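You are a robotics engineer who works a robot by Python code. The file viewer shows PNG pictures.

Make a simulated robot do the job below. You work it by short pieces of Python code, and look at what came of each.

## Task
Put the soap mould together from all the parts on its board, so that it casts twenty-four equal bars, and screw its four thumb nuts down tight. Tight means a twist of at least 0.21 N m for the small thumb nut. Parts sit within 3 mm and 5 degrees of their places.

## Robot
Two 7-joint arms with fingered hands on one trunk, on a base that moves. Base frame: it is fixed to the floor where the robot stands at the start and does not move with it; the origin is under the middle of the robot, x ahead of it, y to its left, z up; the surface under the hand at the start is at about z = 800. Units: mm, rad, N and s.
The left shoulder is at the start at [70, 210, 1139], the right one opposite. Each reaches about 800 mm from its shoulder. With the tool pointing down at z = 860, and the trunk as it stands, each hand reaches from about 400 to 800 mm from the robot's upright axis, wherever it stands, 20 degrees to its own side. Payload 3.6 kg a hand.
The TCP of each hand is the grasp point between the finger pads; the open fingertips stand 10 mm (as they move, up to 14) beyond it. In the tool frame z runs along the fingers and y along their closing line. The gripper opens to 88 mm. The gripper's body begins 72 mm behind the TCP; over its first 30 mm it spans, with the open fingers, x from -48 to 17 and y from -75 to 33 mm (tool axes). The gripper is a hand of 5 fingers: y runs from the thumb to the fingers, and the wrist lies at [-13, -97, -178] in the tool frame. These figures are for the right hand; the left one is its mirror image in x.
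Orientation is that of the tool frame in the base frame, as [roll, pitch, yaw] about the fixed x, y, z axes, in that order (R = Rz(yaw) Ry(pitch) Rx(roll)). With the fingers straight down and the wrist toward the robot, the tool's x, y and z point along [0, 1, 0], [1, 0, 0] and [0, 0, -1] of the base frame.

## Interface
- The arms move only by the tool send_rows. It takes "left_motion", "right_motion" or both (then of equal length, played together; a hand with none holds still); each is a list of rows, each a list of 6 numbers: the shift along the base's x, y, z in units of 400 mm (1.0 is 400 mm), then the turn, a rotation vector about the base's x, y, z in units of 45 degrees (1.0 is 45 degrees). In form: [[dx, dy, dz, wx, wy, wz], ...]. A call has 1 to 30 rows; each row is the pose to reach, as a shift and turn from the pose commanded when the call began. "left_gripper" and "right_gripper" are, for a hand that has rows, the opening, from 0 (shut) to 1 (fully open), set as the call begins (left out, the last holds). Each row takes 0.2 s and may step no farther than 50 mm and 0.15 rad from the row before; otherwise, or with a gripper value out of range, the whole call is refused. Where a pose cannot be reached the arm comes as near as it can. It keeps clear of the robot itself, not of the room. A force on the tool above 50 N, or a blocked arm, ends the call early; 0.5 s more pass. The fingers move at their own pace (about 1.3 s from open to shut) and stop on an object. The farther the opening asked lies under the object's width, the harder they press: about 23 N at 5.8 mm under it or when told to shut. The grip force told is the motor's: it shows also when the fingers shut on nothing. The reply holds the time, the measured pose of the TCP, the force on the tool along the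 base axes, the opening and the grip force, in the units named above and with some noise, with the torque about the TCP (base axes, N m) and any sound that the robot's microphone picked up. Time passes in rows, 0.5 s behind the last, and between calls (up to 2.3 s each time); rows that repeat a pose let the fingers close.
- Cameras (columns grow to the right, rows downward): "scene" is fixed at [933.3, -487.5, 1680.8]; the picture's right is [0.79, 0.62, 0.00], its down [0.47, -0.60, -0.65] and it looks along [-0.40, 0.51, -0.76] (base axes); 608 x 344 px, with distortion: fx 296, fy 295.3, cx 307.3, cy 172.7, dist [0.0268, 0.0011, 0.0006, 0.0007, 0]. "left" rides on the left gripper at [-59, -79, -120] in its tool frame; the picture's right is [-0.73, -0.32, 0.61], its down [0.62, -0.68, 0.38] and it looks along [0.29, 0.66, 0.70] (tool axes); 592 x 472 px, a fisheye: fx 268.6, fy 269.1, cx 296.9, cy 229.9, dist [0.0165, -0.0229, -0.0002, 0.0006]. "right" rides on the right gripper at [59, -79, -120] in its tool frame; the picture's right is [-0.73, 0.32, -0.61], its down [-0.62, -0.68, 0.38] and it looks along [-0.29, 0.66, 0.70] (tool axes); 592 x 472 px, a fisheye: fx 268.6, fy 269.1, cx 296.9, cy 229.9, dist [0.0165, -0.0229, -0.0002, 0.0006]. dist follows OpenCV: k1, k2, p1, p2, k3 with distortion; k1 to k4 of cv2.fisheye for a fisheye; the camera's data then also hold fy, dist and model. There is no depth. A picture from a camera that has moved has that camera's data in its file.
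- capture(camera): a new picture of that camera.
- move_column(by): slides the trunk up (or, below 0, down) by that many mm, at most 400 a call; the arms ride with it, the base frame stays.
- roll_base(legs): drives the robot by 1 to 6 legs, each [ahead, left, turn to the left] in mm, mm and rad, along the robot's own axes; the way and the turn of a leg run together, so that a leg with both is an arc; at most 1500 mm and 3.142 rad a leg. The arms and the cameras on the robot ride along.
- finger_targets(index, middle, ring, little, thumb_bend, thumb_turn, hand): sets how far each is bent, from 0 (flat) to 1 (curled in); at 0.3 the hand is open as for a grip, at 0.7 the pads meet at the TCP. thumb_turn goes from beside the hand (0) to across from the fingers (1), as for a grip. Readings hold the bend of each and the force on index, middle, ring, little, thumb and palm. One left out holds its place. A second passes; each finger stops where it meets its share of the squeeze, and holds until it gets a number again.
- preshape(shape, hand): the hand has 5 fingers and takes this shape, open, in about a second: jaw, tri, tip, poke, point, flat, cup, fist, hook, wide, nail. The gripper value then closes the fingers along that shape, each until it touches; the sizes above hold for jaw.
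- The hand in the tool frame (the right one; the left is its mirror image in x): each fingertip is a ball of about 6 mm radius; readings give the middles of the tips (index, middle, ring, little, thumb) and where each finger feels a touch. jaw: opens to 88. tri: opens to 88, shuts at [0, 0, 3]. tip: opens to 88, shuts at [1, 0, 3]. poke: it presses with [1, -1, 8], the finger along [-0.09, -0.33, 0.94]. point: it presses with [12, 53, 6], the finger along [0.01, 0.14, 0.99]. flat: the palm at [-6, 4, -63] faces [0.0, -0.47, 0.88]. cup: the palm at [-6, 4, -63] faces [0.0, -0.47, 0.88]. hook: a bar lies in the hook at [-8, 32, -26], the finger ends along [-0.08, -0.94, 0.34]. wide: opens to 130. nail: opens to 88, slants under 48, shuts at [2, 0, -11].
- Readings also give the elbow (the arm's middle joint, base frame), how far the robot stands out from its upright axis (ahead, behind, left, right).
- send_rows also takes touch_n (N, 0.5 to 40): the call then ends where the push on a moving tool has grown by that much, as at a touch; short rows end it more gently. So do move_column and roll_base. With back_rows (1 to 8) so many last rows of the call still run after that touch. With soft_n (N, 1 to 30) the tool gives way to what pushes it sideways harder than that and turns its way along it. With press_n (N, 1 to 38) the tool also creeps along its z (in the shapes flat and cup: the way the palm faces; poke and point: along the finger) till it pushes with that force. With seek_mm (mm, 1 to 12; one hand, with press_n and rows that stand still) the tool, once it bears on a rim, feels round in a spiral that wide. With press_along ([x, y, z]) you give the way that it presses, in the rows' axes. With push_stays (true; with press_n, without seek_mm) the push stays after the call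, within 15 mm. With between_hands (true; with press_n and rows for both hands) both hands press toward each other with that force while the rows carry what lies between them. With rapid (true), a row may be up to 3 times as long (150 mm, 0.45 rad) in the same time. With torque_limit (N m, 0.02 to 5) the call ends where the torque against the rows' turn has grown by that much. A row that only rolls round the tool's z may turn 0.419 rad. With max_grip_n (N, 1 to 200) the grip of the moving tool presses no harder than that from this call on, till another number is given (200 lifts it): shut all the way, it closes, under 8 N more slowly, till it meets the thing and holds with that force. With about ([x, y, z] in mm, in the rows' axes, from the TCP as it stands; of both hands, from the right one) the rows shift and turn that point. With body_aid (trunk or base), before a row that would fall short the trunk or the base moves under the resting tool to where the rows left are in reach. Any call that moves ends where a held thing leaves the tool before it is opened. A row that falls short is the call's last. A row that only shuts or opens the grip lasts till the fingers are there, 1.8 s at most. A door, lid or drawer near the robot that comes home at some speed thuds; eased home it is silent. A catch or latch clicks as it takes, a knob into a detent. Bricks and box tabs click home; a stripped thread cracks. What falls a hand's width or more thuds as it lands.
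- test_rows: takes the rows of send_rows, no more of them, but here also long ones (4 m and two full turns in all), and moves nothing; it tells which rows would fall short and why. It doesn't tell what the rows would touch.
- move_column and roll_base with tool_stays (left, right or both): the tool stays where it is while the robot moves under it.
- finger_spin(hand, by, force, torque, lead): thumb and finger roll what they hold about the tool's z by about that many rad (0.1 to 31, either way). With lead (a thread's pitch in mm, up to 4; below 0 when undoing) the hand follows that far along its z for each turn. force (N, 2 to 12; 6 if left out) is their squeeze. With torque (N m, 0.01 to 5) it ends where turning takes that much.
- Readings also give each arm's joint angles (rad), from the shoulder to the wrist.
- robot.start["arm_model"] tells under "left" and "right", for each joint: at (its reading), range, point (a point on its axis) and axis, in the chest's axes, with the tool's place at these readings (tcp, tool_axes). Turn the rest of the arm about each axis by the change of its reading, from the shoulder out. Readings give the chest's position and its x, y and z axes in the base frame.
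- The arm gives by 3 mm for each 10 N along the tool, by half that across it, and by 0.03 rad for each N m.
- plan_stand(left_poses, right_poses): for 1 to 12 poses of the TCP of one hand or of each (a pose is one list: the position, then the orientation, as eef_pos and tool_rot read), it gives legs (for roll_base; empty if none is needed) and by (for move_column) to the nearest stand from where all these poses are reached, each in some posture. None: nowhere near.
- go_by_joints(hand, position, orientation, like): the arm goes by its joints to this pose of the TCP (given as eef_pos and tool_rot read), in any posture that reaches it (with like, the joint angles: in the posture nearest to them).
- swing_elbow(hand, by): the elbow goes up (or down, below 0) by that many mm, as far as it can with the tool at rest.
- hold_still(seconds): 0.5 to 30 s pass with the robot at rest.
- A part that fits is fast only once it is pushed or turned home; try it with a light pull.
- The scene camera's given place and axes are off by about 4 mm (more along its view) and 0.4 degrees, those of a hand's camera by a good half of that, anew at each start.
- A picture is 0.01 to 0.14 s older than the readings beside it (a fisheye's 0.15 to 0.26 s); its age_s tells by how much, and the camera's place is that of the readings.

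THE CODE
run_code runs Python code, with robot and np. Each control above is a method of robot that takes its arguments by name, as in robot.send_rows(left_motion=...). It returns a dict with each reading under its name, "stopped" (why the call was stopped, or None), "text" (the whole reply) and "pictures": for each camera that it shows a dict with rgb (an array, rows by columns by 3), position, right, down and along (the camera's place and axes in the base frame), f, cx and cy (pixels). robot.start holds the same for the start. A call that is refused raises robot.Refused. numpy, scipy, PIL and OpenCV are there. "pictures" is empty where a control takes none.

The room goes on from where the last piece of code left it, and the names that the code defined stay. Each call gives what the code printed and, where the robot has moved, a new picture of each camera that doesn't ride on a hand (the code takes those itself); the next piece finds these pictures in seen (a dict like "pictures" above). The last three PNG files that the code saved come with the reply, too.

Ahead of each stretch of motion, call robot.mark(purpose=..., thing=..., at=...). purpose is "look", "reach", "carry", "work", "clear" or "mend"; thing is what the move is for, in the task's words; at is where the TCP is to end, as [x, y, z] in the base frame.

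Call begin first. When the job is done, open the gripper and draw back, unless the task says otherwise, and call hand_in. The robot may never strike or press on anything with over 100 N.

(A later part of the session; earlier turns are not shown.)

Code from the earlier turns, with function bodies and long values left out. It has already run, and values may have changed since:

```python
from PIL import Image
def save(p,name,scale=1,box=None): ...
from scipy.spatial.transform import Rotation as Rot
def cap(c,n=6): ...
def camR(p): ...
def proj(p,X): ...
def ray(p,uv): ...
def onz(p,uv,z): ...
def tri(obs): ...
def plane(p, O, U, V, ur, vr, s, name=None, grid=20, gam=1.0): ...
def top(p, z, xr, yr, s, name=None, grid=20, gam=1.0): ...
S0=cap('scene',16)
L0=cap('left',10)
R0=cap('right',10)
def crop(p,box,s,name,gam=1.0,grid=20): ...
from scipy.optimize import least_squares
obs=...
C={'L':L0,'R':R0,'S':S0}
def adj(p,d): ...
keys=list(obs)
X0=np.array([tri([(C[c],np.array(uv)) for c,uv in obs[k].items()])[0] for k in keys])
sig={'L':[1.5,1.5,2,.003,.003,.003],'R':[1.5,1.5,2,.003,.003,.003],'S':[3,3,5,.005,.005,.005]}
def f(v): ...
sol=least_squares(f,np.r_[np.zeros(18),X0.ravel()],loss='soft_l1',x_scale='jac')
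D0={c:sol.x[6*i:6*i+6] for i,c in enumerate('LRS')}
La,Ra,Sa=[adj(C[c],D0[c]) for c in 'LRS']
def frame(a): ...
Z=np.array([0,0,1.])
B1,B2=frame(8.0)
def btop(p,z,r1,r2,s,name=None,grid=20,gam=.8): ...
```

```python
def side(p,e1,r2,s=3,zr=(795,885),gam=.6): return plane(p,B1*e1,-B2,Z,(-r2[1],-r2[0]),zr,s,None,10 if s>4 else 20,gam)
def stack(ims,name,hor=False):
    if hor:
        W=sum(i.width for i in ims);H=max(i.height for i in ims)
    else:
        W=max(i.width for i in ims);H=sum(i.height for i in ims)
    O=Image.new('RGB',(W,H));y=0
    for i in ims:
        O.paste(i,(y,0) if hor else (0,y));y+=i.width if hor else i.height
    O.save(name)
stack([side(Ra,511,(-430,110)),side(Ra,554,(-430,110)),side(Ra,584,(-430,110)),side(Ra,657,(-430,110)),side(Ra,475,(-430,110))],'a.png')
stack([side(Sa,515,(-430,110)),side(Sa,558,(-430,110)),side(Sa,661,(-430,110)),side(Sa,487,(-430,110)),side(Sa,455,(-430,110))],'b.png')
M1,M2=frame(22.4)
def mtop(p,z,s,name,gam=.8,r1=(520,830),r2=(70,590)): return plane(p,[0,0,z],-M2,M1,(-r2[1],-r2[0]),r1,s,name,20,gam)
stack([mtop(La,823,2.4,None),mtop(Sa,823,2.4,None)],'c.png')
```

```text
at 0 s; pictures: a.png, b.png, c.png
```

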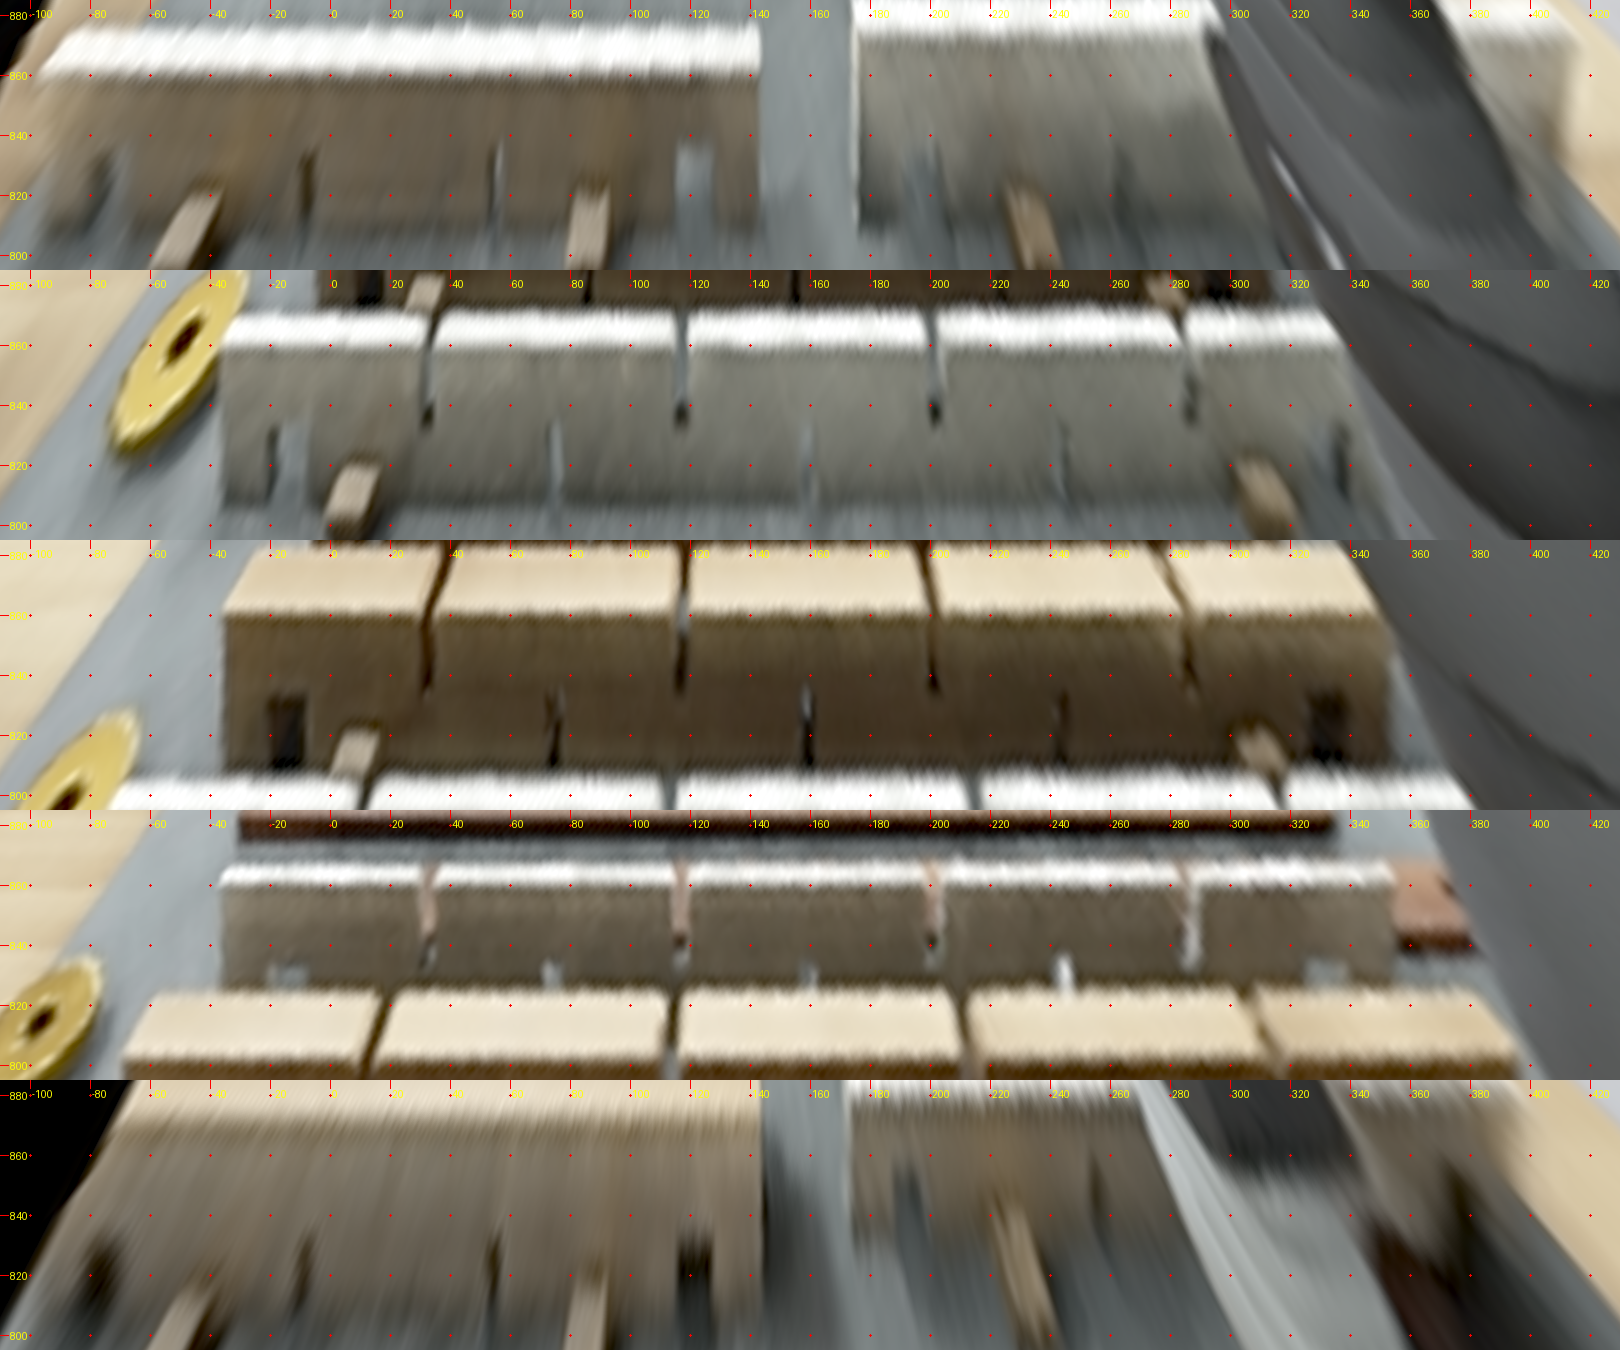

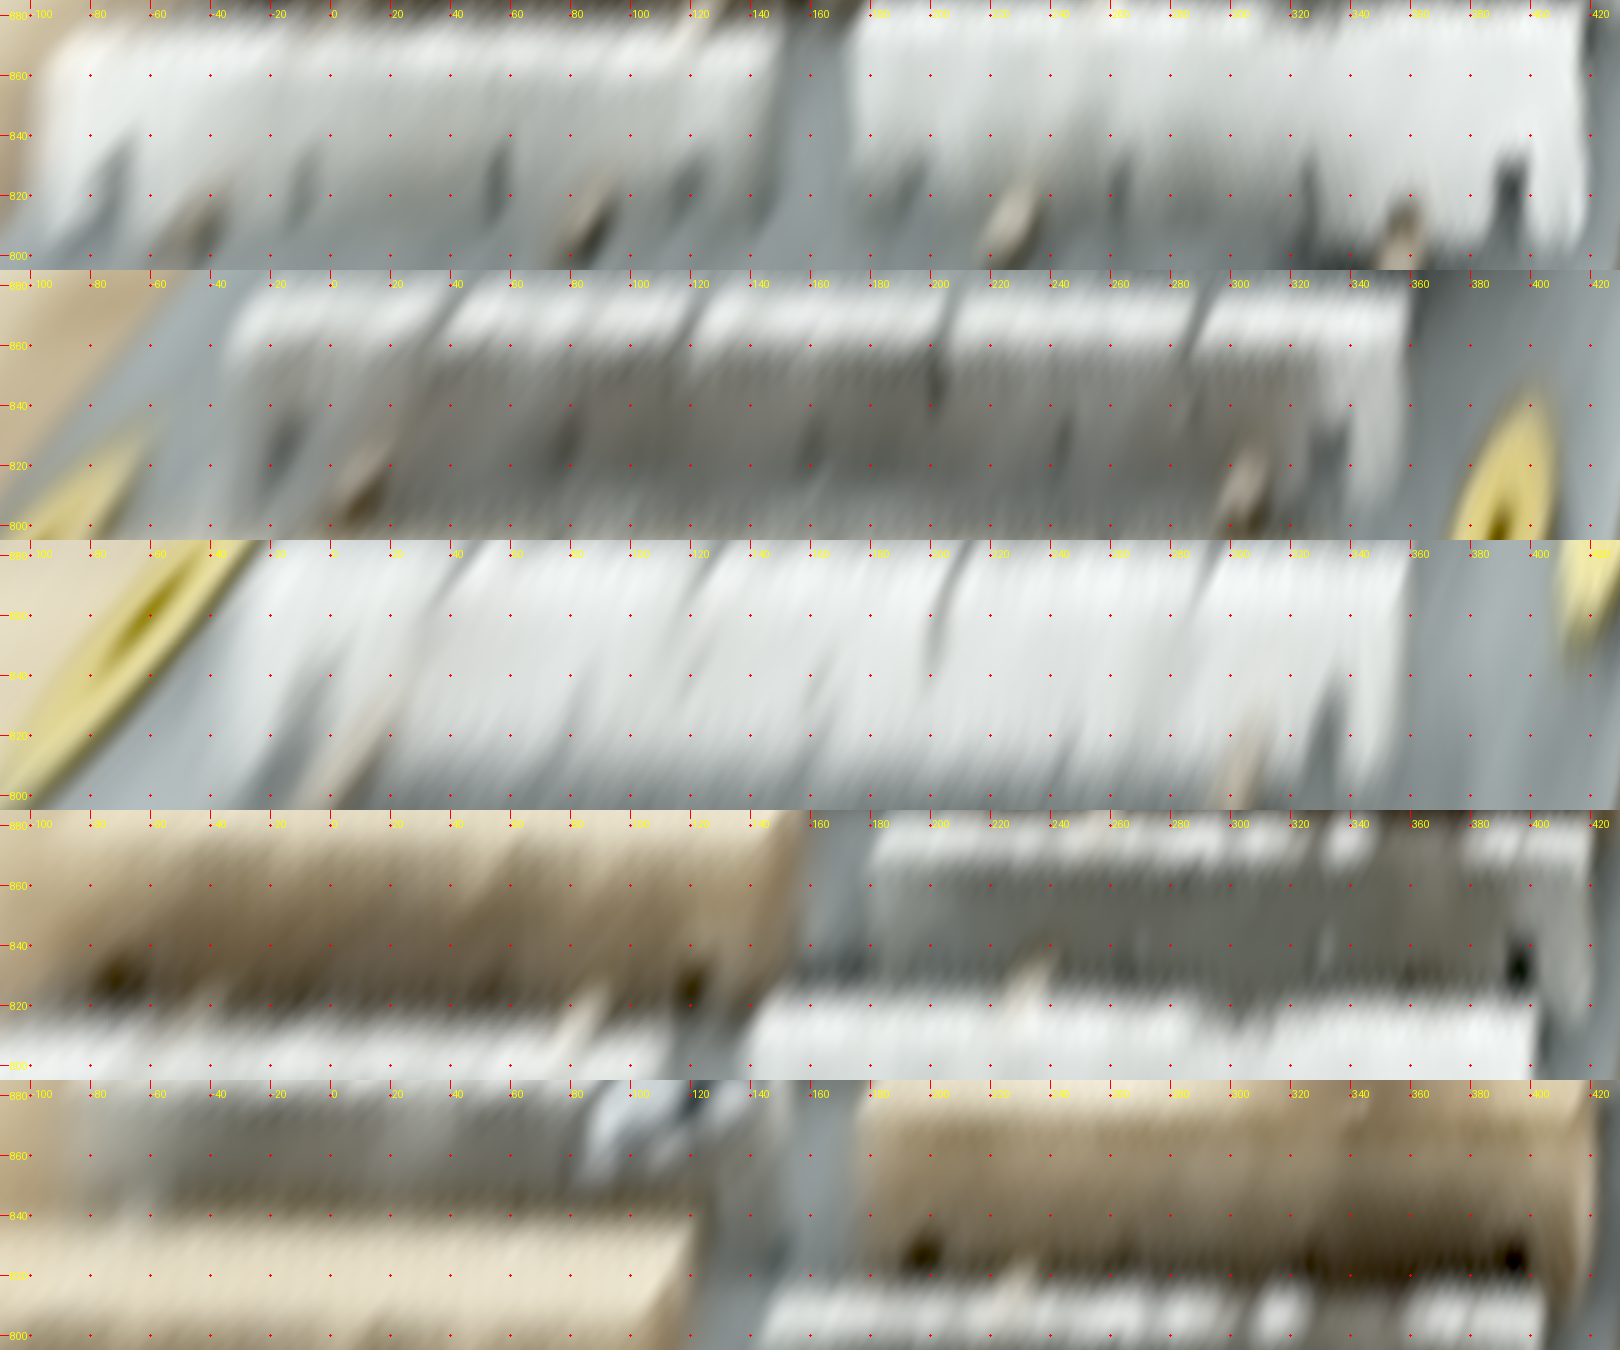

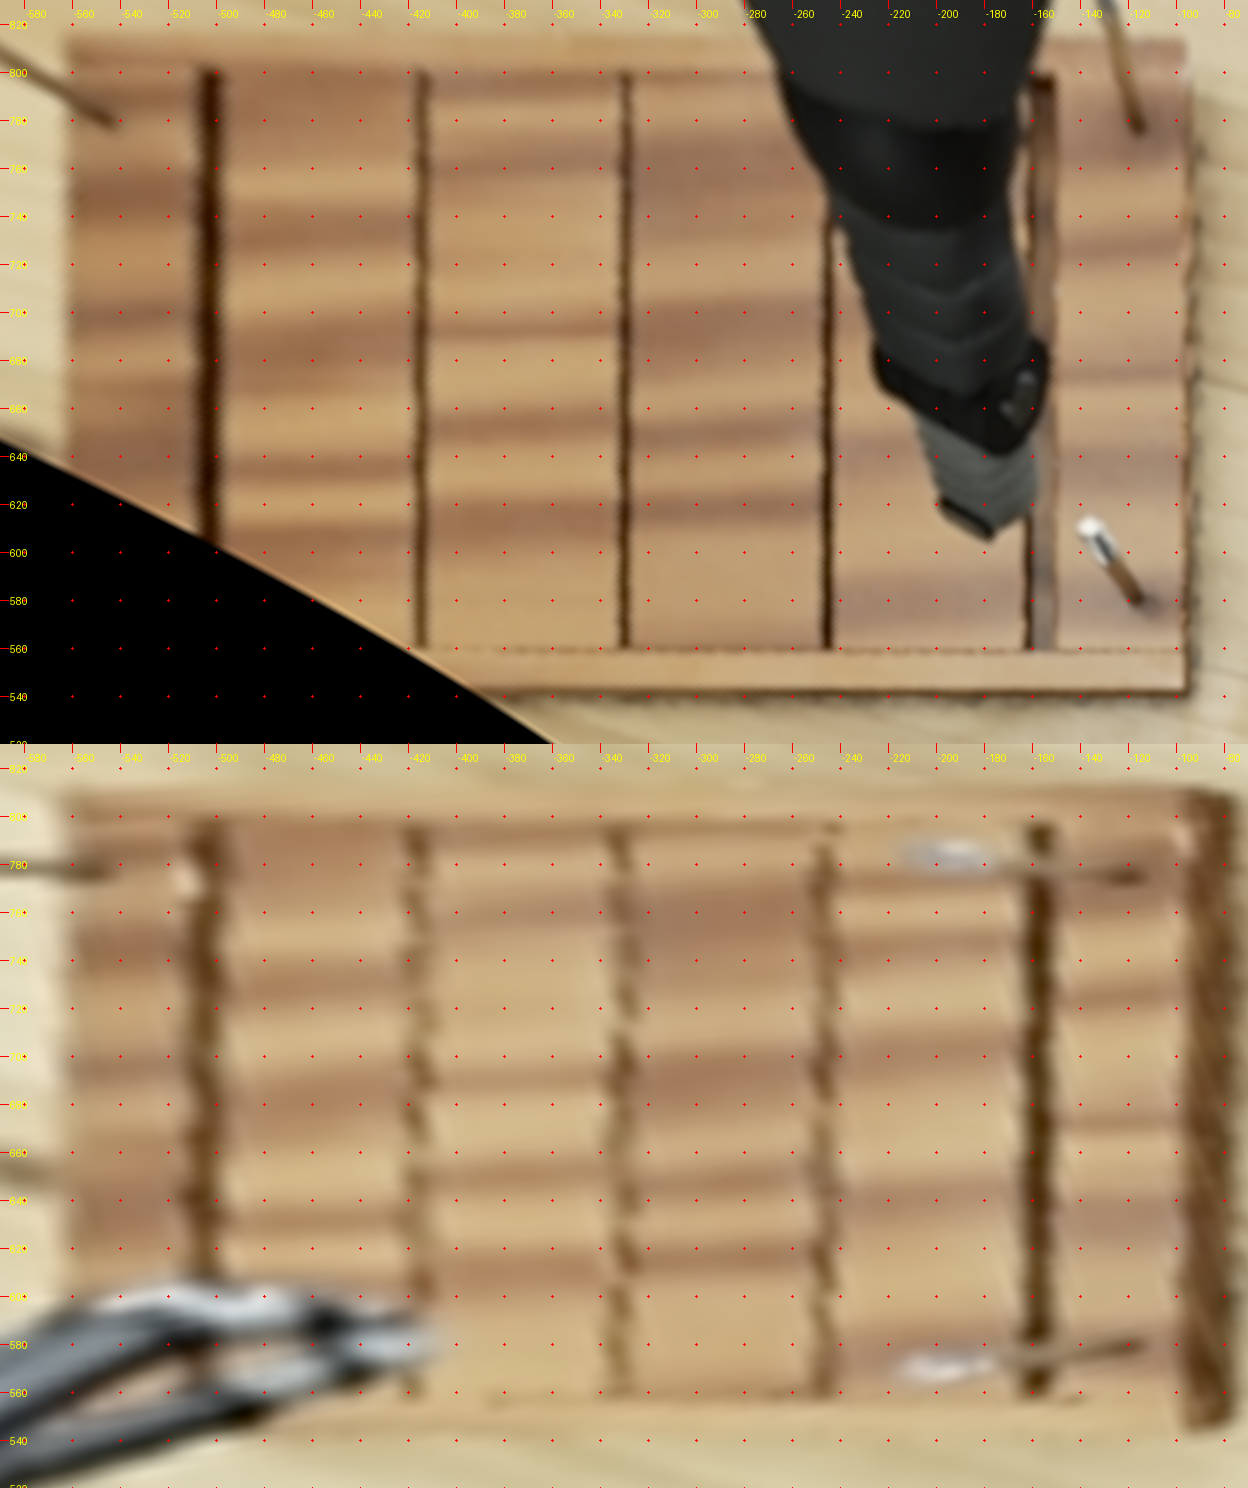

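```python
AM=robot.start['arm_model']
def fk(h,q,full=False):
    m=AM[h];R=np.eye(3);t=np.zeros(3);pts=[];axs=[]
    for i in range(7):
        a=np.array(m['axis'][i]);a=a/np.linalg.norm(a);p=np.array(m['point'][i])
        pts.append(R@p+t);axs.append(R@a)
        d=q[i]-m['at'][i];K=np.array([[0,-a[2],a[1]],[a[2],0,-a[0]],[-a[1],a[0],0]])
        Ri=np.eye(3)+np.sin(d)*K+(1-np.cos(d))*K@K
        t=t+R@(p-Ri@p);R=R@Ri
    T=np.array(m['tool_axes']).T
    if full: return R@np.array(m['tcp'])+t,R@T,np.array(pts),np.array(axs)
    return R@np.array(m['tcp'])+t,R@T
def Rz(a): return Rot.from_euler('z',a,degrees=True).as_matrix()
def Rx(a): return Rot.from_euler('x',a,degrees=True).as_matrix()
def Ry(a): return Rot.from_euler('y',a,degrees=True).as_matrix()
RD=np.array([[0,1,0],[1,0,0],[0,0,-1.]]).T
def down(head): return Rz(head)@RD
def ik(h,p,R,stand,q0,it=120,center=True):
    # stand=(x,y,heading deg,chest z)
    Rc=Rz(stand[2]);pc=Rc.T@(np.array(p,float)-[stand[0],stand[1],stand[3]]);Rt=Rc.T@R
    rg=np.array(AM[h]['range']);q=np.array(q0,float);mid=rg.mean(1);half=(rg[:,1]-rg[:,0])/2
    for k in range(it):
        x,Rk,pts,axs=fk(h,q,True)
        e=np.r_[(pc-x)/300,Rot.from_matrix(Rt@Rk.T).as_rotvec()]
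        J=np.vstack([np.cross(axs,x-pts).T/300,axs.T])
        Ji=J.T@np.linalg.inv(J@J.T+1e-3*np.eye(6))
        dq=Ji@e
        if center and k<it-15:
            g=-((q-mid)/half)**7/half
            dq+=(np.eye(7)-np.linalg.pinv(J)@J)@g*0.25
        n=np.abs(dq).max()
        if n>0.3:dq*=0.3/n
        q=np.clip(q+dq,rg[:,0],rg[:,1])
    x,Rk,pts,axs=fk(h,q,True)
    err=np.linalg.norm(pc-x)+300*np.linalg.norm(Rot.from_matrix(Rt@Rk.T).as_rotvec())
    return q,err,np.min(np.minimum(q-rg[:,0],rg[:,1]-q)),Rc@pts[3]+[stand[0],stand[1],stand[3]]
def Bp(e1,e2,z): return B1*e1+B2*e2+Z*z
def Mp(m1,m2,z): return M1*(680+m1)+M2*(330+m2)+Z*z
qL=np.array(AM['left']['at']);qR=np.array(AM['right']['at'])
def report(h,items,stand):
    for n,p,R in items:
        best=None
        for q0 in (qL,qR):
            q,e,m,el=ik(h,p,R,stand,q0,80)
            sc=e-10*m
            if best is None or sc<best[0]:best=(sc,q,e,m,el)
        print('  %-10s'%n,'err %5.1f marg %.2f'%(best[2],best[3]),best[1],best[4].round(0))
itemsL=[('Lcol384',Bp(384,-23,850),down(8)),('Lcol513',Bp(513,-23,850),down(8)),('Rcol416',Bp(416,-295,850),down(8)),('Rcol481',Bp(481,-295,850),down(8)),
('long659',Bp(659,-159,850),down(8)),('barfar',[737,-55,815],down(8)),
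('g-2 -68',Mp(0,-173,870),down(-67.6)),('g+2 -68',Mp(0,173,870),down(-67.6)),('g-2 112',Mp(0,-173,870),down(112.4)),('g+2 112',Mp(0,173,870),down(112.4)),
('longfar',Mp(98,0,900),down(22.4)),('longnear',Mp(-98,0,900),down(22.4)),('rodFL',Mp(98,213,920),down(40)),('rodNL',Mp(-98,213,920),down(40)),('rodFR',Mp(98,-213,920),down(10))]
for st in [(3,0,0,1139),(20,120,8,1100),(0,230,8,1100)]:
    print(st);report('left',itemsL,st)
```

```text
(3, 0, 0, 1139)
  Lcol384    err   0.0 marg 0.18 [ 1.98  0.08 -2.35  2.28  0.9  -1.24  2.54] [ 360.  213. 1244.]
  Lcol513    err   0.0 marg 0.25 [ 1.77  0.35 -2.17  1.9   0.88 -1.16  1.97] [ 364.  291. 1182.]
  Rcol416    err  61.4 marg 0.00 [ 1.5  -0.4  -1.9   1.11  1.   -1.41  1.87] [ 340.   65. 1110.]
  Rcol481    err  67.5 marg 0.00 [ 1.41 -0.4  -1.82  0.86  0.92 -1.34  1.64] [ 337.   64. 1091.]
  long659    err   0.0 marg 0.20 [ 1.39 -0.2  -1.7   0.61  0.95 -1.05  1.17] [ 360.  121. 1084.]
  barfar     err  61.8 marg 0.14 [ 1.34 -0.26 -1.92  0.33  1.2  -0.87  1.04] [ 350.  105. 1064.]
  g-2 -68    err   0.0 marg 0.19 [ 1.39  0.99 -1.6   0.92  2.26 -1.22 -1.44] [ 261.  449. 1105.]
  g+2 -68    err 171.4 marg 0.08 [ 1.4   1.17 -2.25  0.33  2.78 -1.31 -2.3 ] [ 205.  484. 1098.]
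  g-2 112    err  10.8 marg 0.00 [ 1.84  0.51 -2.57  1.09  1.77 -1.41  2.38] [ 342.  346. 1191.]
  g+2 112    err   0.0 marg 0.13 [ 1.55  1.13 -2.02  0.7   1.26 -1.28  1.68] [ 226.  475. 1124.]
  longfar    err   0.0 marg 0.63 [ 1.44  1.12 -1.6   0.86  1.51 -0.79  0.18] [ 228.  474. 1119.]
  longnear   err   0.0 marg 0.58 [ 1.46  1.79 -1.68  1.93  1.08 -0.83  0.75] [  32.  516. 1141.]
  rodFL      err  79.7 marg 0.34 [ 1.53  1.14 -2.16  0.38  2.39 -0.69 -0.27] [ 218.  479. 1117.]
  rodNL      err   0.0 marg 0.59 [ 1.6   1.87 -1.72  1.39  1.41 -0.82  0.29] [   6.  511. 1133.]
  rodFR      err   0.0 marg 0.54 [ 1.52  0.88 -1.63  1.08  1.3  -0.88  0.49] [ 287.  428. 1127.]
(20, 120, 8, 1100)
  Lcol384    err   0.0 marg 0.07 [ 2.03 -0.33 -2.06  1.92  1.24 -1.24  2.35] [ 331.  251. 1213.]
  Lcol513    err   0.0 marg 0.23 [ 1.83 -0.18 -2.07  1.57  1.17 -1.17  1.92] [ 356.  299. 1165.]
  Rcol416    err 450.6 marg 0.00 [ 1.46 -0.4  -1.81  0.76  0.97 -1.41  1.75] [ 344.  230. 1064.]
  Rcol481    err 441.7 marg 0.00 [ 1.41 -0.4  -1.73  0.65  0.87 -1.41  1.61] [ 342.  229. 1052.]
  long659    err 195.8 marg 0.00 [ 1.44 -0.4  -1.71  0.48  0.95 -1.15  1.25] [ 343.  230. 1061.]
  barfar     err 320.2 marg 0.11 [ 1.39 -0.3  -1.88  0.4   1.06 -1.06  1.22] [ 350.  261. 1040.]
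  g-2 -68    err   0.0 marg 0.34 [ 1.47  0.8  -1.59  1.28  2.07 -1.07 -1.01] [ 261.  567. 1078.]
  g+2 -68    err 135.9 marg 0.00 [ 1.56  0.94 -2.05  0.31  2.63 -1.41 -1.99] [ 225.  595. 1085.]
  g-2 112    err  61.7 marg 0.00 [ 1.94  0.08 -2.57  1.1   2.06 -1.41  2.49] [ 348.  387. 1188.]
  g+2 112    err   0.0 marg 0.19 [-0.95  2.38  0.19  1.36  1.69 -1.18  2.16] [ 226.  571. 1210.]
  longfar    err   0.0 marg 0.45 [ 1.6   1.01 -1.69  1.35  1.19 -0.97  0.74] [ 209.  605. 1103.]
  longnear   err   0.0 marg 0.26 [-0.35  1.96  0.08  2.26  0.97 -0.87  1.4 ] [  84.  627. 1201.]
  rodFL      err   0.0 marg 0.46 [ 1.61  1.18 -1.65  1.    1.33 -0.95  0.47] [ 163.  627. 1104.]
  rodNL      err   0.0 marg 0.38 [ 1.46  1.85 -1.5   1.95  1.15 -1.04  0.78] [ -41.  629. 1109.]
  rodFR      err   0.0 marg 0.42 [ 1.66  0.57 -1.75  1.22  1.23 -1.    0.83] [ 309.  514. 1122.]
(0, 230, 8, 1100)
  Lcol384    err  94.3 marg 0.00 [ 1.73 -0.4  -1.9   1.44  1.16 -1.41  2.07] [ 324.  341. 1135.]
  Lcol513    err  68.3 marg 0.00 [ 1.54 -0.4  -1.82  1.01  1.01 -1.34  1.62] [ 326.  340. 1086.]
  Rcol416    err 731.2 marg 0.00 [ 1.38 -0.4  -1.81  0.44  0.92 -1.41  1.69] [ 320.  340. 1042.]
  Rcol481    err 774.8 marg 0.00 [ 1.37 -0.4  -1.79  0.25  0.91 -1.36  1.55] [ 320.  339. 1041.]
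  long659    err 597.1 marg 0.00 [ 1.39 -0.4  -1.79  0.03  1.02 -1.17  1.18] [ 321.  340. 1047.]
  barfar     err 469.9 marg 0.11 [ 1.39 -0.3  -1.89  0.44  1.01 -1.13  1.38] [ 330.  371. 1042.]
  g-2 -68    err   0.0 marg 0.43 [ 1.46  0.59 -1.57  1.3   1.93 -0.99 -0.76] [ 283.  630. 1072.]
  g+2 -68    err   0.0 marg 0.12 [ 1.6   1.2  -1.81  1.17  2.32 -1.3  -1.51] [ 135.  739. 1099.]
  g-2 112    err 138.2 marg 0.00 [ 1.84 -0.22 -2.57  0.78  2.24 -1.41  2.48] [ 338.  407. 1156.]
  g+2 112    err   0.0 marg 0.06 [-0.95  2.5   0.31  1.56  1.71 -1.29  2.43] [ 231.  651. 1226.]
  longfar    err   0.0 marg 0.37 [ 1.68  0.84 -1.82  1.48  1.1  -1.05  1.08] [ 231.  686. 1120.]
  longnear   err   0.0 marg 0.17 [-0.74  2.27  0.5   2.34  0.94 -1.01  1.84] [ 164.  692. 1237.]
  rodFL      err   0.0 marg 0.34 [ 1.7   1.19 -1.76  1.41  1.13 -1.07  0.91] [ 138.  738. 1114.]
  rodNL      err   0.0 marg 0.25 [ 0.29  2.   -0.57  2.26  1.04 -0.9   1.41] [ -12.  728. 1217.]
  rodFR      err   0.0 marg 0.38 [ 1.69  0.29 -1.81  1.09  1.23 -1.03  0.99] [ 327.  549. 1129.]
at 0 s; pictures: none, as the robot has not moved
```

```python
crop(S0,(60,90,300,344),5,'a.png',0.6)
crop(R0,(0,330,400,472),3.5,'b.png',0.6)
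top(S0,0,(-700,700),(-900,1300),0.7,'c.png',100,0.7)
```

```text
at 0 s; pictures: a.png, b.png, c.png
```

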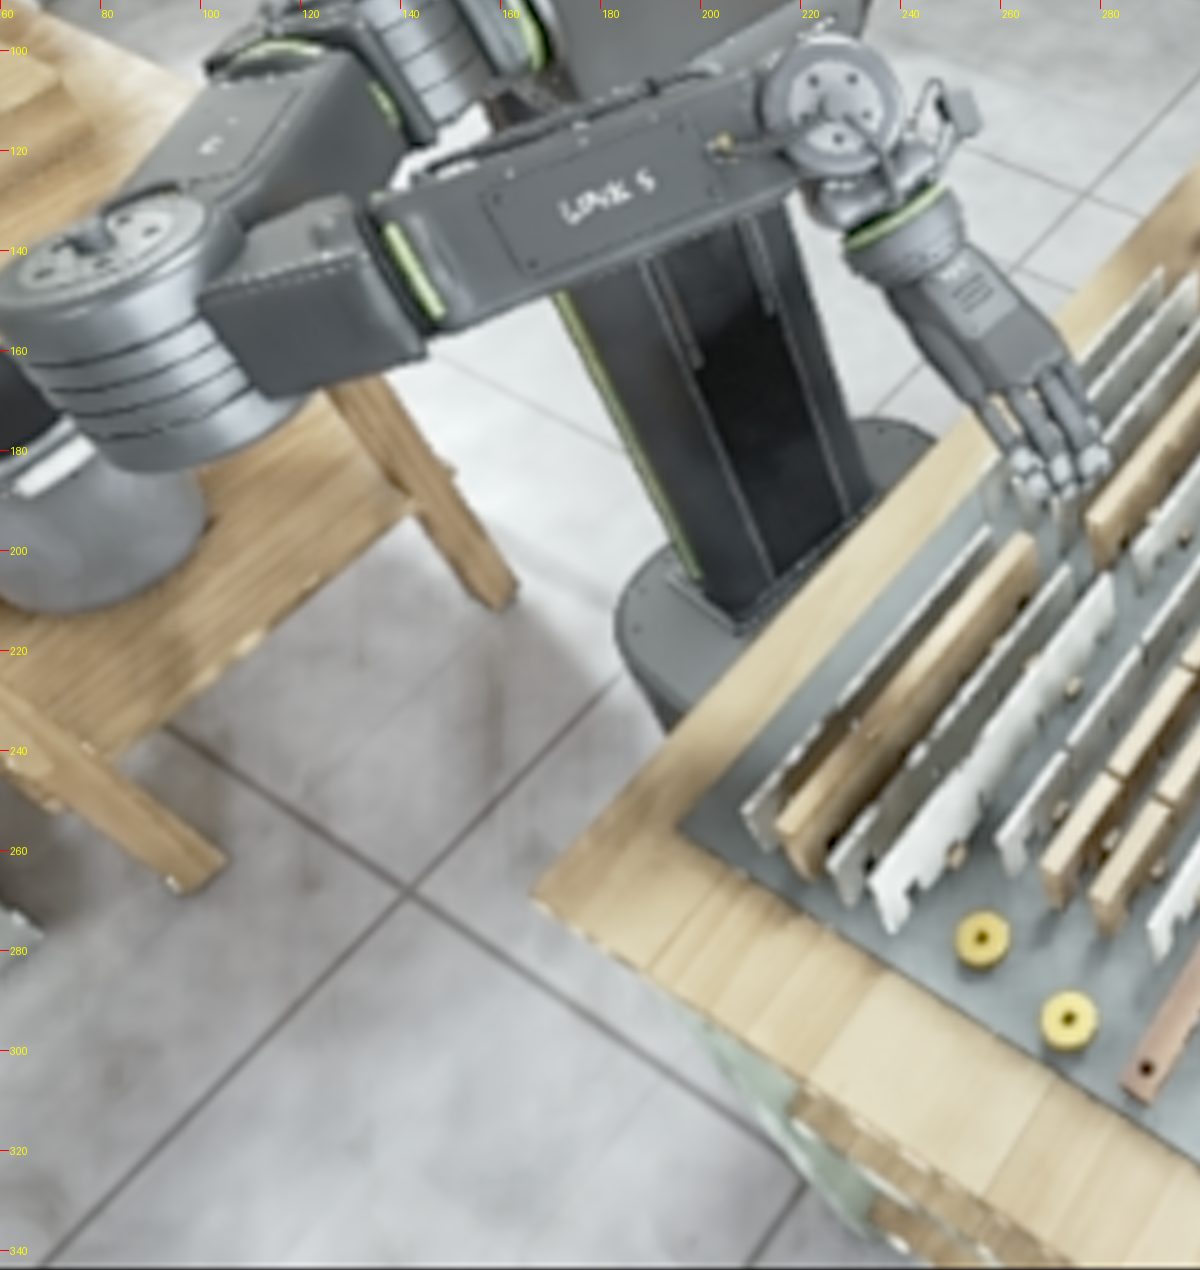

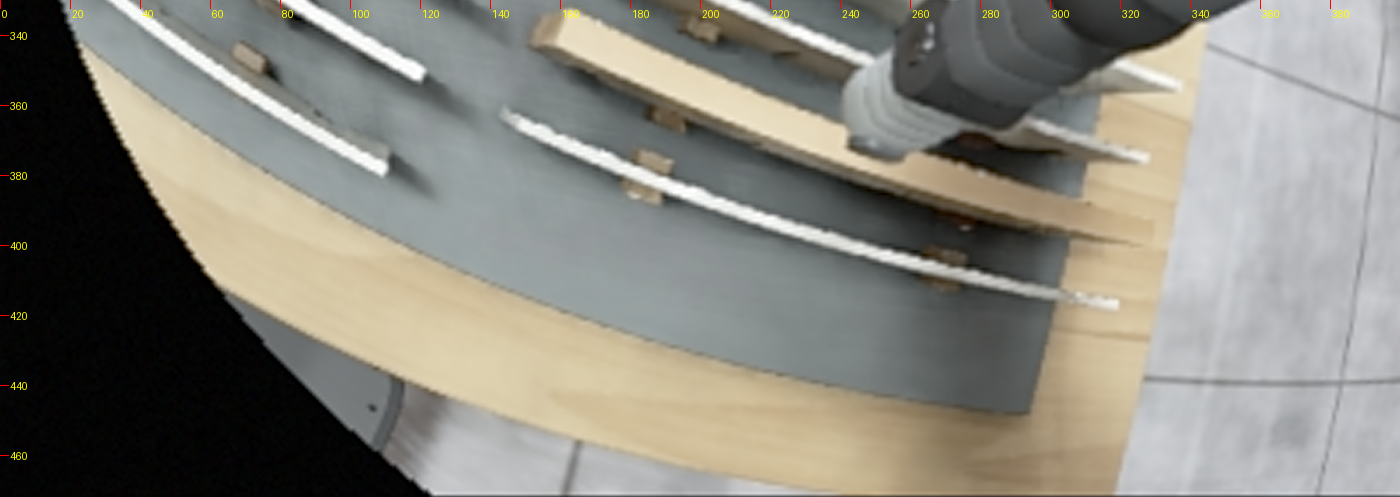

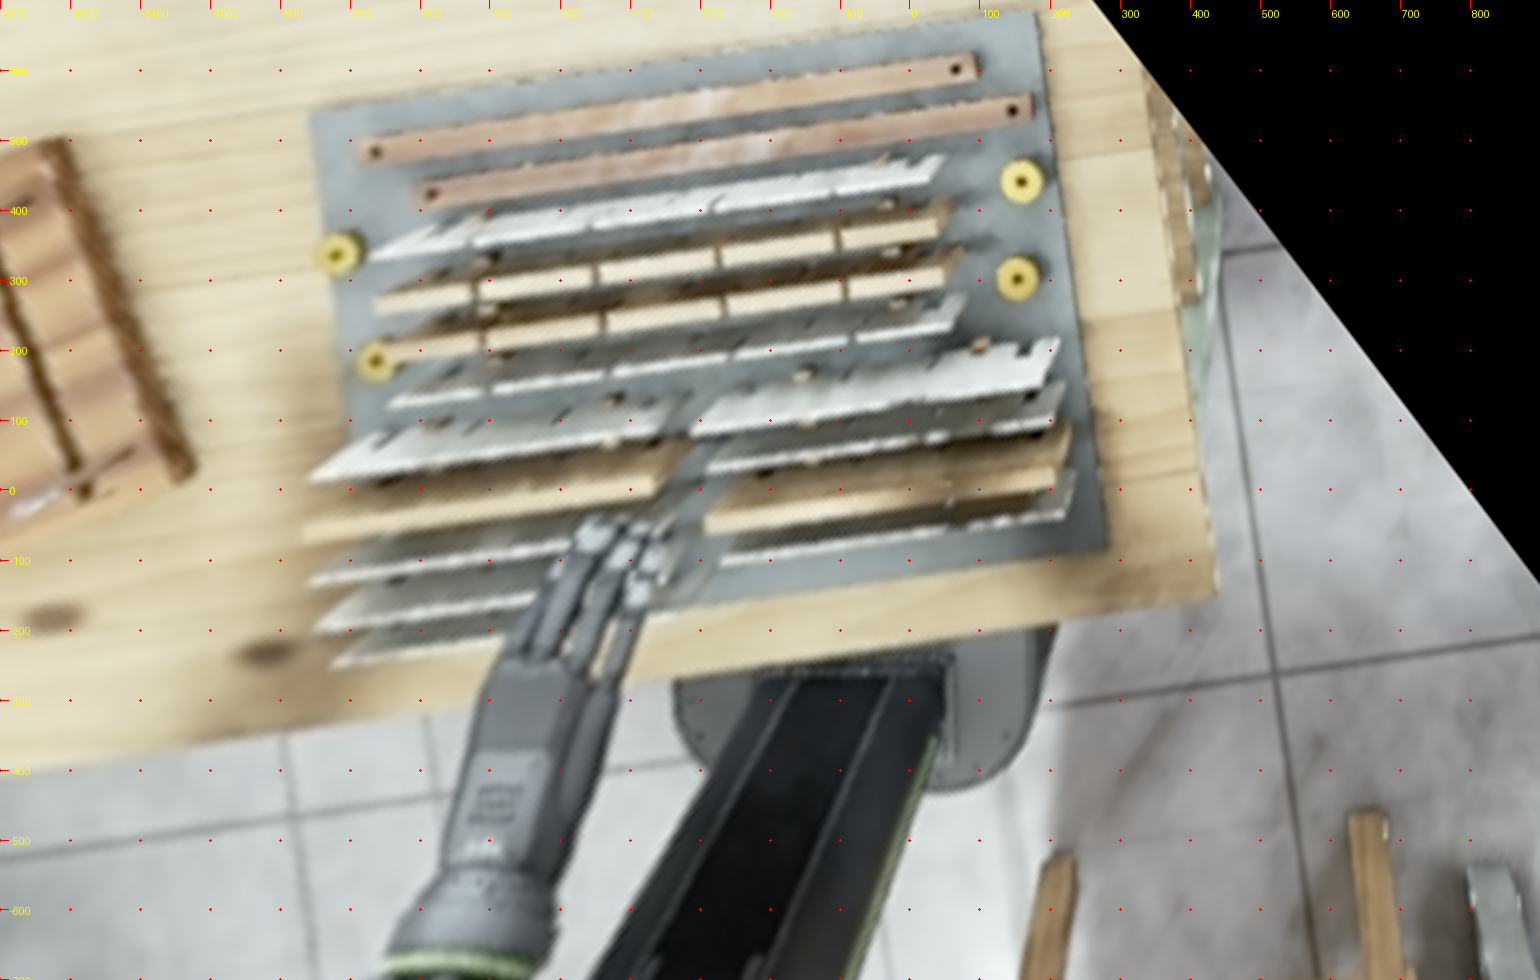

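```python
import time,itertools
pickR=[Bp(416,-23,864),Bp(481,-23,864),Bp(513,-295,864),Bp(449,-295,864),Bp(416,-23,960)]
plL=[Mp(0,-173,868),Mp(0,173,868),Mp(0,173,940),Mp(0,-173,940)]
t=time.time();res=[]
for e2,hd,cz in itertools.product([180,250,320],[-15,-5,5],[1139,1200,1260]):
    p=Bp(0,e2,0);st=(p[0],p[1],hd,cz);out=[]
    for P_ in pickR:
        q,e,m,el=ik('right',P_,down(8),st,qR,45);out.append(m-e/100)
    for P_ in plL:
        q,e,m,el=ik('left',P_,down(-67.6),st,[1.5,1,-1.7,1.2,2,-1.1,-1.2],45);out.append(m-e/100)
    res.append((min(out),e2,hd,cz,np.array(out)))
for r in sorted(res,key=lambda r:-r[0])[:12]:print(r[1:])
print(time.time()-t)
```

```text
(320, -5, 1200, array([0.49, 0.66, 0.52, 0.81, 0.36, 0.66, 0.45, 0.32, 0.57]))
(320, 5, 1260, array([0.5 , 0.72, 0.53, 0.54, 0.31, 0.58, 0.41, 0.36, 0.55]))
(250, -5, 1260, array([0.53, 0.61, 0.85, 0.75, 0.35, 0.67, 0.32, 0.28, 0.6 ]))
(320, 5, 1200, array([0.37, 0.59, 0.72, 0.72, 0.24, 0.56, 0.37, 0.29, 0.49]))
(250, 5, 1260, array([0.42, 0.6 , 0.84, 0.71, 0.22, 0.55, 0.23, 0.21, 0.52]))
(250, -15, 1200, array([0.48, 0.56, 0.76, 0.84, 0.4 , 0.69, 0.27, 0.2 , 0.57]))
(320, 5, 1139, array([0.28, 0.51, 0.69, 0.75, 0.22, 0.51, 0.3 , 0.2 , 0.42]))
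(320, -5, 1139, array([0.4 , 0.56, 0.61, 0.71, 0.34, 0.58, 0.34, 0.18, 0.48]))
(250, -5, 1200, array([0.41, 0.53, 0.85, 0.79, 0.28, 0.62, 0.29, 0.18, 0.53]))
(250, 5, 1200, array([0.28, 0.51, 0.8 , 0.75, 0.15, 0.53, 0.22, 0.16, 0.46]))
(320, -15, 1200, array([0.63, 0.67, 0.13, 0.71, 0.49, 0.73, 0.41, 0.35, 0.62]))
(250, -15, 1260, array([0.56, 0.65, 0.47, 0.83, 0.45, 0.77, 0.09, 0.31, 0.68]))
2.8450028896331787
at 0 s; pictures: none, as the robot has not moved
```

```python
def Rof(rpy): return Rot.from_euler('xyz',rpy).as_matrix()
LAST={}
def brief(r,hs=('left','right')):
    LAST.update(r)
    print('t',r['time_s'],'stopped:',r['stopped'])
    for h in hs:
        print(' ',h,np.array(r[h+'_eef_pos']),np.array2string(np.array(r[h+'_tool_rot']),precision=3),'F',r[h+'_force'],'T',r[h+'_wrist_torque'],'w',r[h+'_width'],'grip',r[h+'_finger_force'],r[h+'_finger forces'])
    for l in r['text'].split('\n'):
        if not (l.startswith('left_') or l.startswith('right_') or l.split(':')[0] in ('time_s','trunk travel left (down, up)','robot x, y, heading','stands out','chest position','chest axes')): print('  |',l)
r=robot.capture(camera='left');print(r.keys());print(r['text'])
robot.mark(purpose='reach',thing='end wall of the soap mould',at=[479,44,864])
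r=robot.roll_base(legs=[[-35,318,0.0]]);brief(r)
r=robot.move_column(by=60);brief(r);print(r['text'])
```

```text
dict_keys(['stopped', 'text', 'taken', 'pictures'])
taken
t 2.6 stopped: None
  left [ 462.4  594.3 1088.9] [-3.14  0.    1.57] F [0.1, 0.5, 0.1] T [0.0, 0.0, -0.01] w 87.7 grip 0.0 [0.0, 0.1, 0.0, 0.0, 0.0, 0.0]
  right [ 475.4  185.  1044.4] [-3.14   0.002  1.569] F [0.6, -0.4, -0.4] T [0.06, 0.05, 0.05] w 87.6 grip 0.0 [0.1, 0.0, 0.1, 0.0, 0.1, 0.0]
t 4.0 stopped: None
  left [ 463.1  592.7 1149.3] [-3.14  -0.002  1.57 ] F [-0.7, 0.4, 0.4] T [0.0, -0.04, 0.0] w 87.7 grip 0.0 [0.0, 0.1, 0.1, 0.1, 0.0, 0.0]
  right [ 476.9  185.6 1103. ] [-3.14   0.     1.569] F [0.0, 0.7, -1.2] T [0.0, -0.03, 0.02] w 87.6 grip 0.1 [0.0, 0.0, 0.0, 0.0, 0.0, 0.1]
time_s: 4.0
left_eef_pos: [463.1, 592.7, 1149.3]
left_tool_rot: [-3.14, -0.002, 1.57]
left_force: [-0.7, 0.4, 0.4]
left_wrist_torque: [0.0, -0.04, 0.0]
left_width: 87.7
left_finger_force: 0.0
left_shape: jaw
left_bend: [0.3, 0.3, 0.3, 0.3, 0.3, 0.97]
left_finger forces: [0.0, 0.1, 0.1, 0.1, 0.0, 0.0]
left_fingertips: [[-4.6, 48.8, 2.2], [8.6, 49.7, 2.8], [23.2, 50.0, 0.1], [35.7, 48.3, -16.1], [0.5, -50.5, 1.0]]
left_joint angles: [-0.365, 2.176, 0.532, 2.047, 1.614, -0.939, 0.904]
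left_elbow: [126.9, 772.4, 1364.5]
right_eef_pos: [476.9, 185.6, 1103.0]
right_tool_rot: [-3.14, 0.0, 1.569]
right_force: [0.0, 0.7, -1.2]
right_wrist_torque: [0.0, -0.03, 0.02]
right_width: 87.6
right_finger_force: 0.1
right_shape: jaw
right_bend: [0.3, 0.3, 0.3, 0.3, 0.3, 0.97]
right_finger forces: [0.0, 0.0, 0.0, 0.0, 0.0, 0.1]
right_fingertips: [[4.1, 49.1, 1.5], [-8.7, 49.8, 2.7], [-22.5, 50.5, 0.3], [-36.0, 47.9, -15.9], [0.0, -49.9, 0.6]]
right_joint angles: [1.874, 0.813, -1.642, 2.059, 1.21, -1.405, 1.285]
right_elbow: [256.7, -93.9, 1262.8]
trunk travel left (down, up): [-735.0, 205.0]
robot x, y, heading: [-38.0, 319.9, -0.005]
stands out: [576.0, 267.0, 533.0, 476.0]
chest position: [-31.3, 319.2, 1197.8]
chest axes: [[1.0, -0.0018, -0.0026], [0.0018, 1.0, -0.0004], [0.0026, 0.0004, 1.0]]
at 4 s; pictures: scene
```

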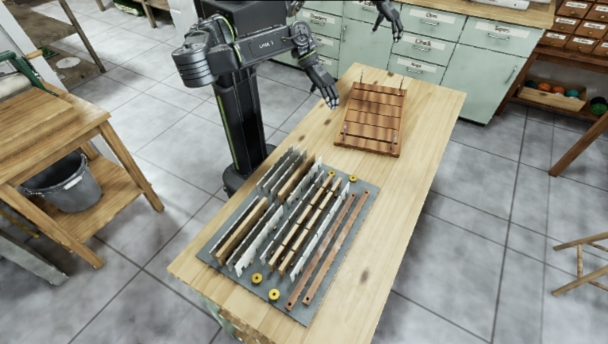

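```python
ps=[robot.capture(camera='left')['pictures']['left'] for i in range(8)]
for p in ps: print(p['position'],np.array2string(p['along'],precision=4),np.array2string(p['right'],precision=4),p['age_s'])
S1=cap('scene',16);L1=cap('left',12);R1=cap('right',12)
crop(L1,(0,0,592,472),2.2,'a.png',0.8,50);crop(R1,(0,0,592,472),2.2,'b.png',0.8,50)
stack([mtop(adj(L1,D0['L']),823,2.4,None),mtop(adj(R1,D0['R']),823,2.4,None)],'c.png')
```

```text
[ 384.6  534.1 1268.2] [ 0.6555  0.2883 -0.6979] [-0.3256 -0.7259 -0.6057] 0.183
[ 384.6  534.1 1268.2] [ 0.6555  0.2883 -0.6979] [-0.3256 -0.7259 -0.6057] 0.183
[ 384.6  534.1 1268.2] [ 0.6555  0.2883 -0.6979] [-0.3256 -0.7259 -0.6057] 0.183
[ 384.6  534.1 1268.2] [ 0.6555  0.2883 -0.6979] [-0.3256 -0.7259 -0.6057] 0.183
[ 384.6  534.1 1268.2] [ 0.6555  0.2883 -0.6979] [-0.3256 -0.7259 -0.6057] 0.183
[ 384.6  534.1 1268.2] [ 0.6555  0.2883 -0.6979] [-0.3256 -0.7259 -0.6057] 0.183
[ 384.6  534.1 1268.2] [ 0.6555  0.2883 -0.6979] [-0.3256 -0.7259 -0.6057] 0.183
[ 384.6  534.1 1268.2] [ 0.6555  0.2883 -0.6979] [-0.3256 -0.7259 -0.6057] 0.183
at 4 s; pictures: a.png, b.png, c.png
```

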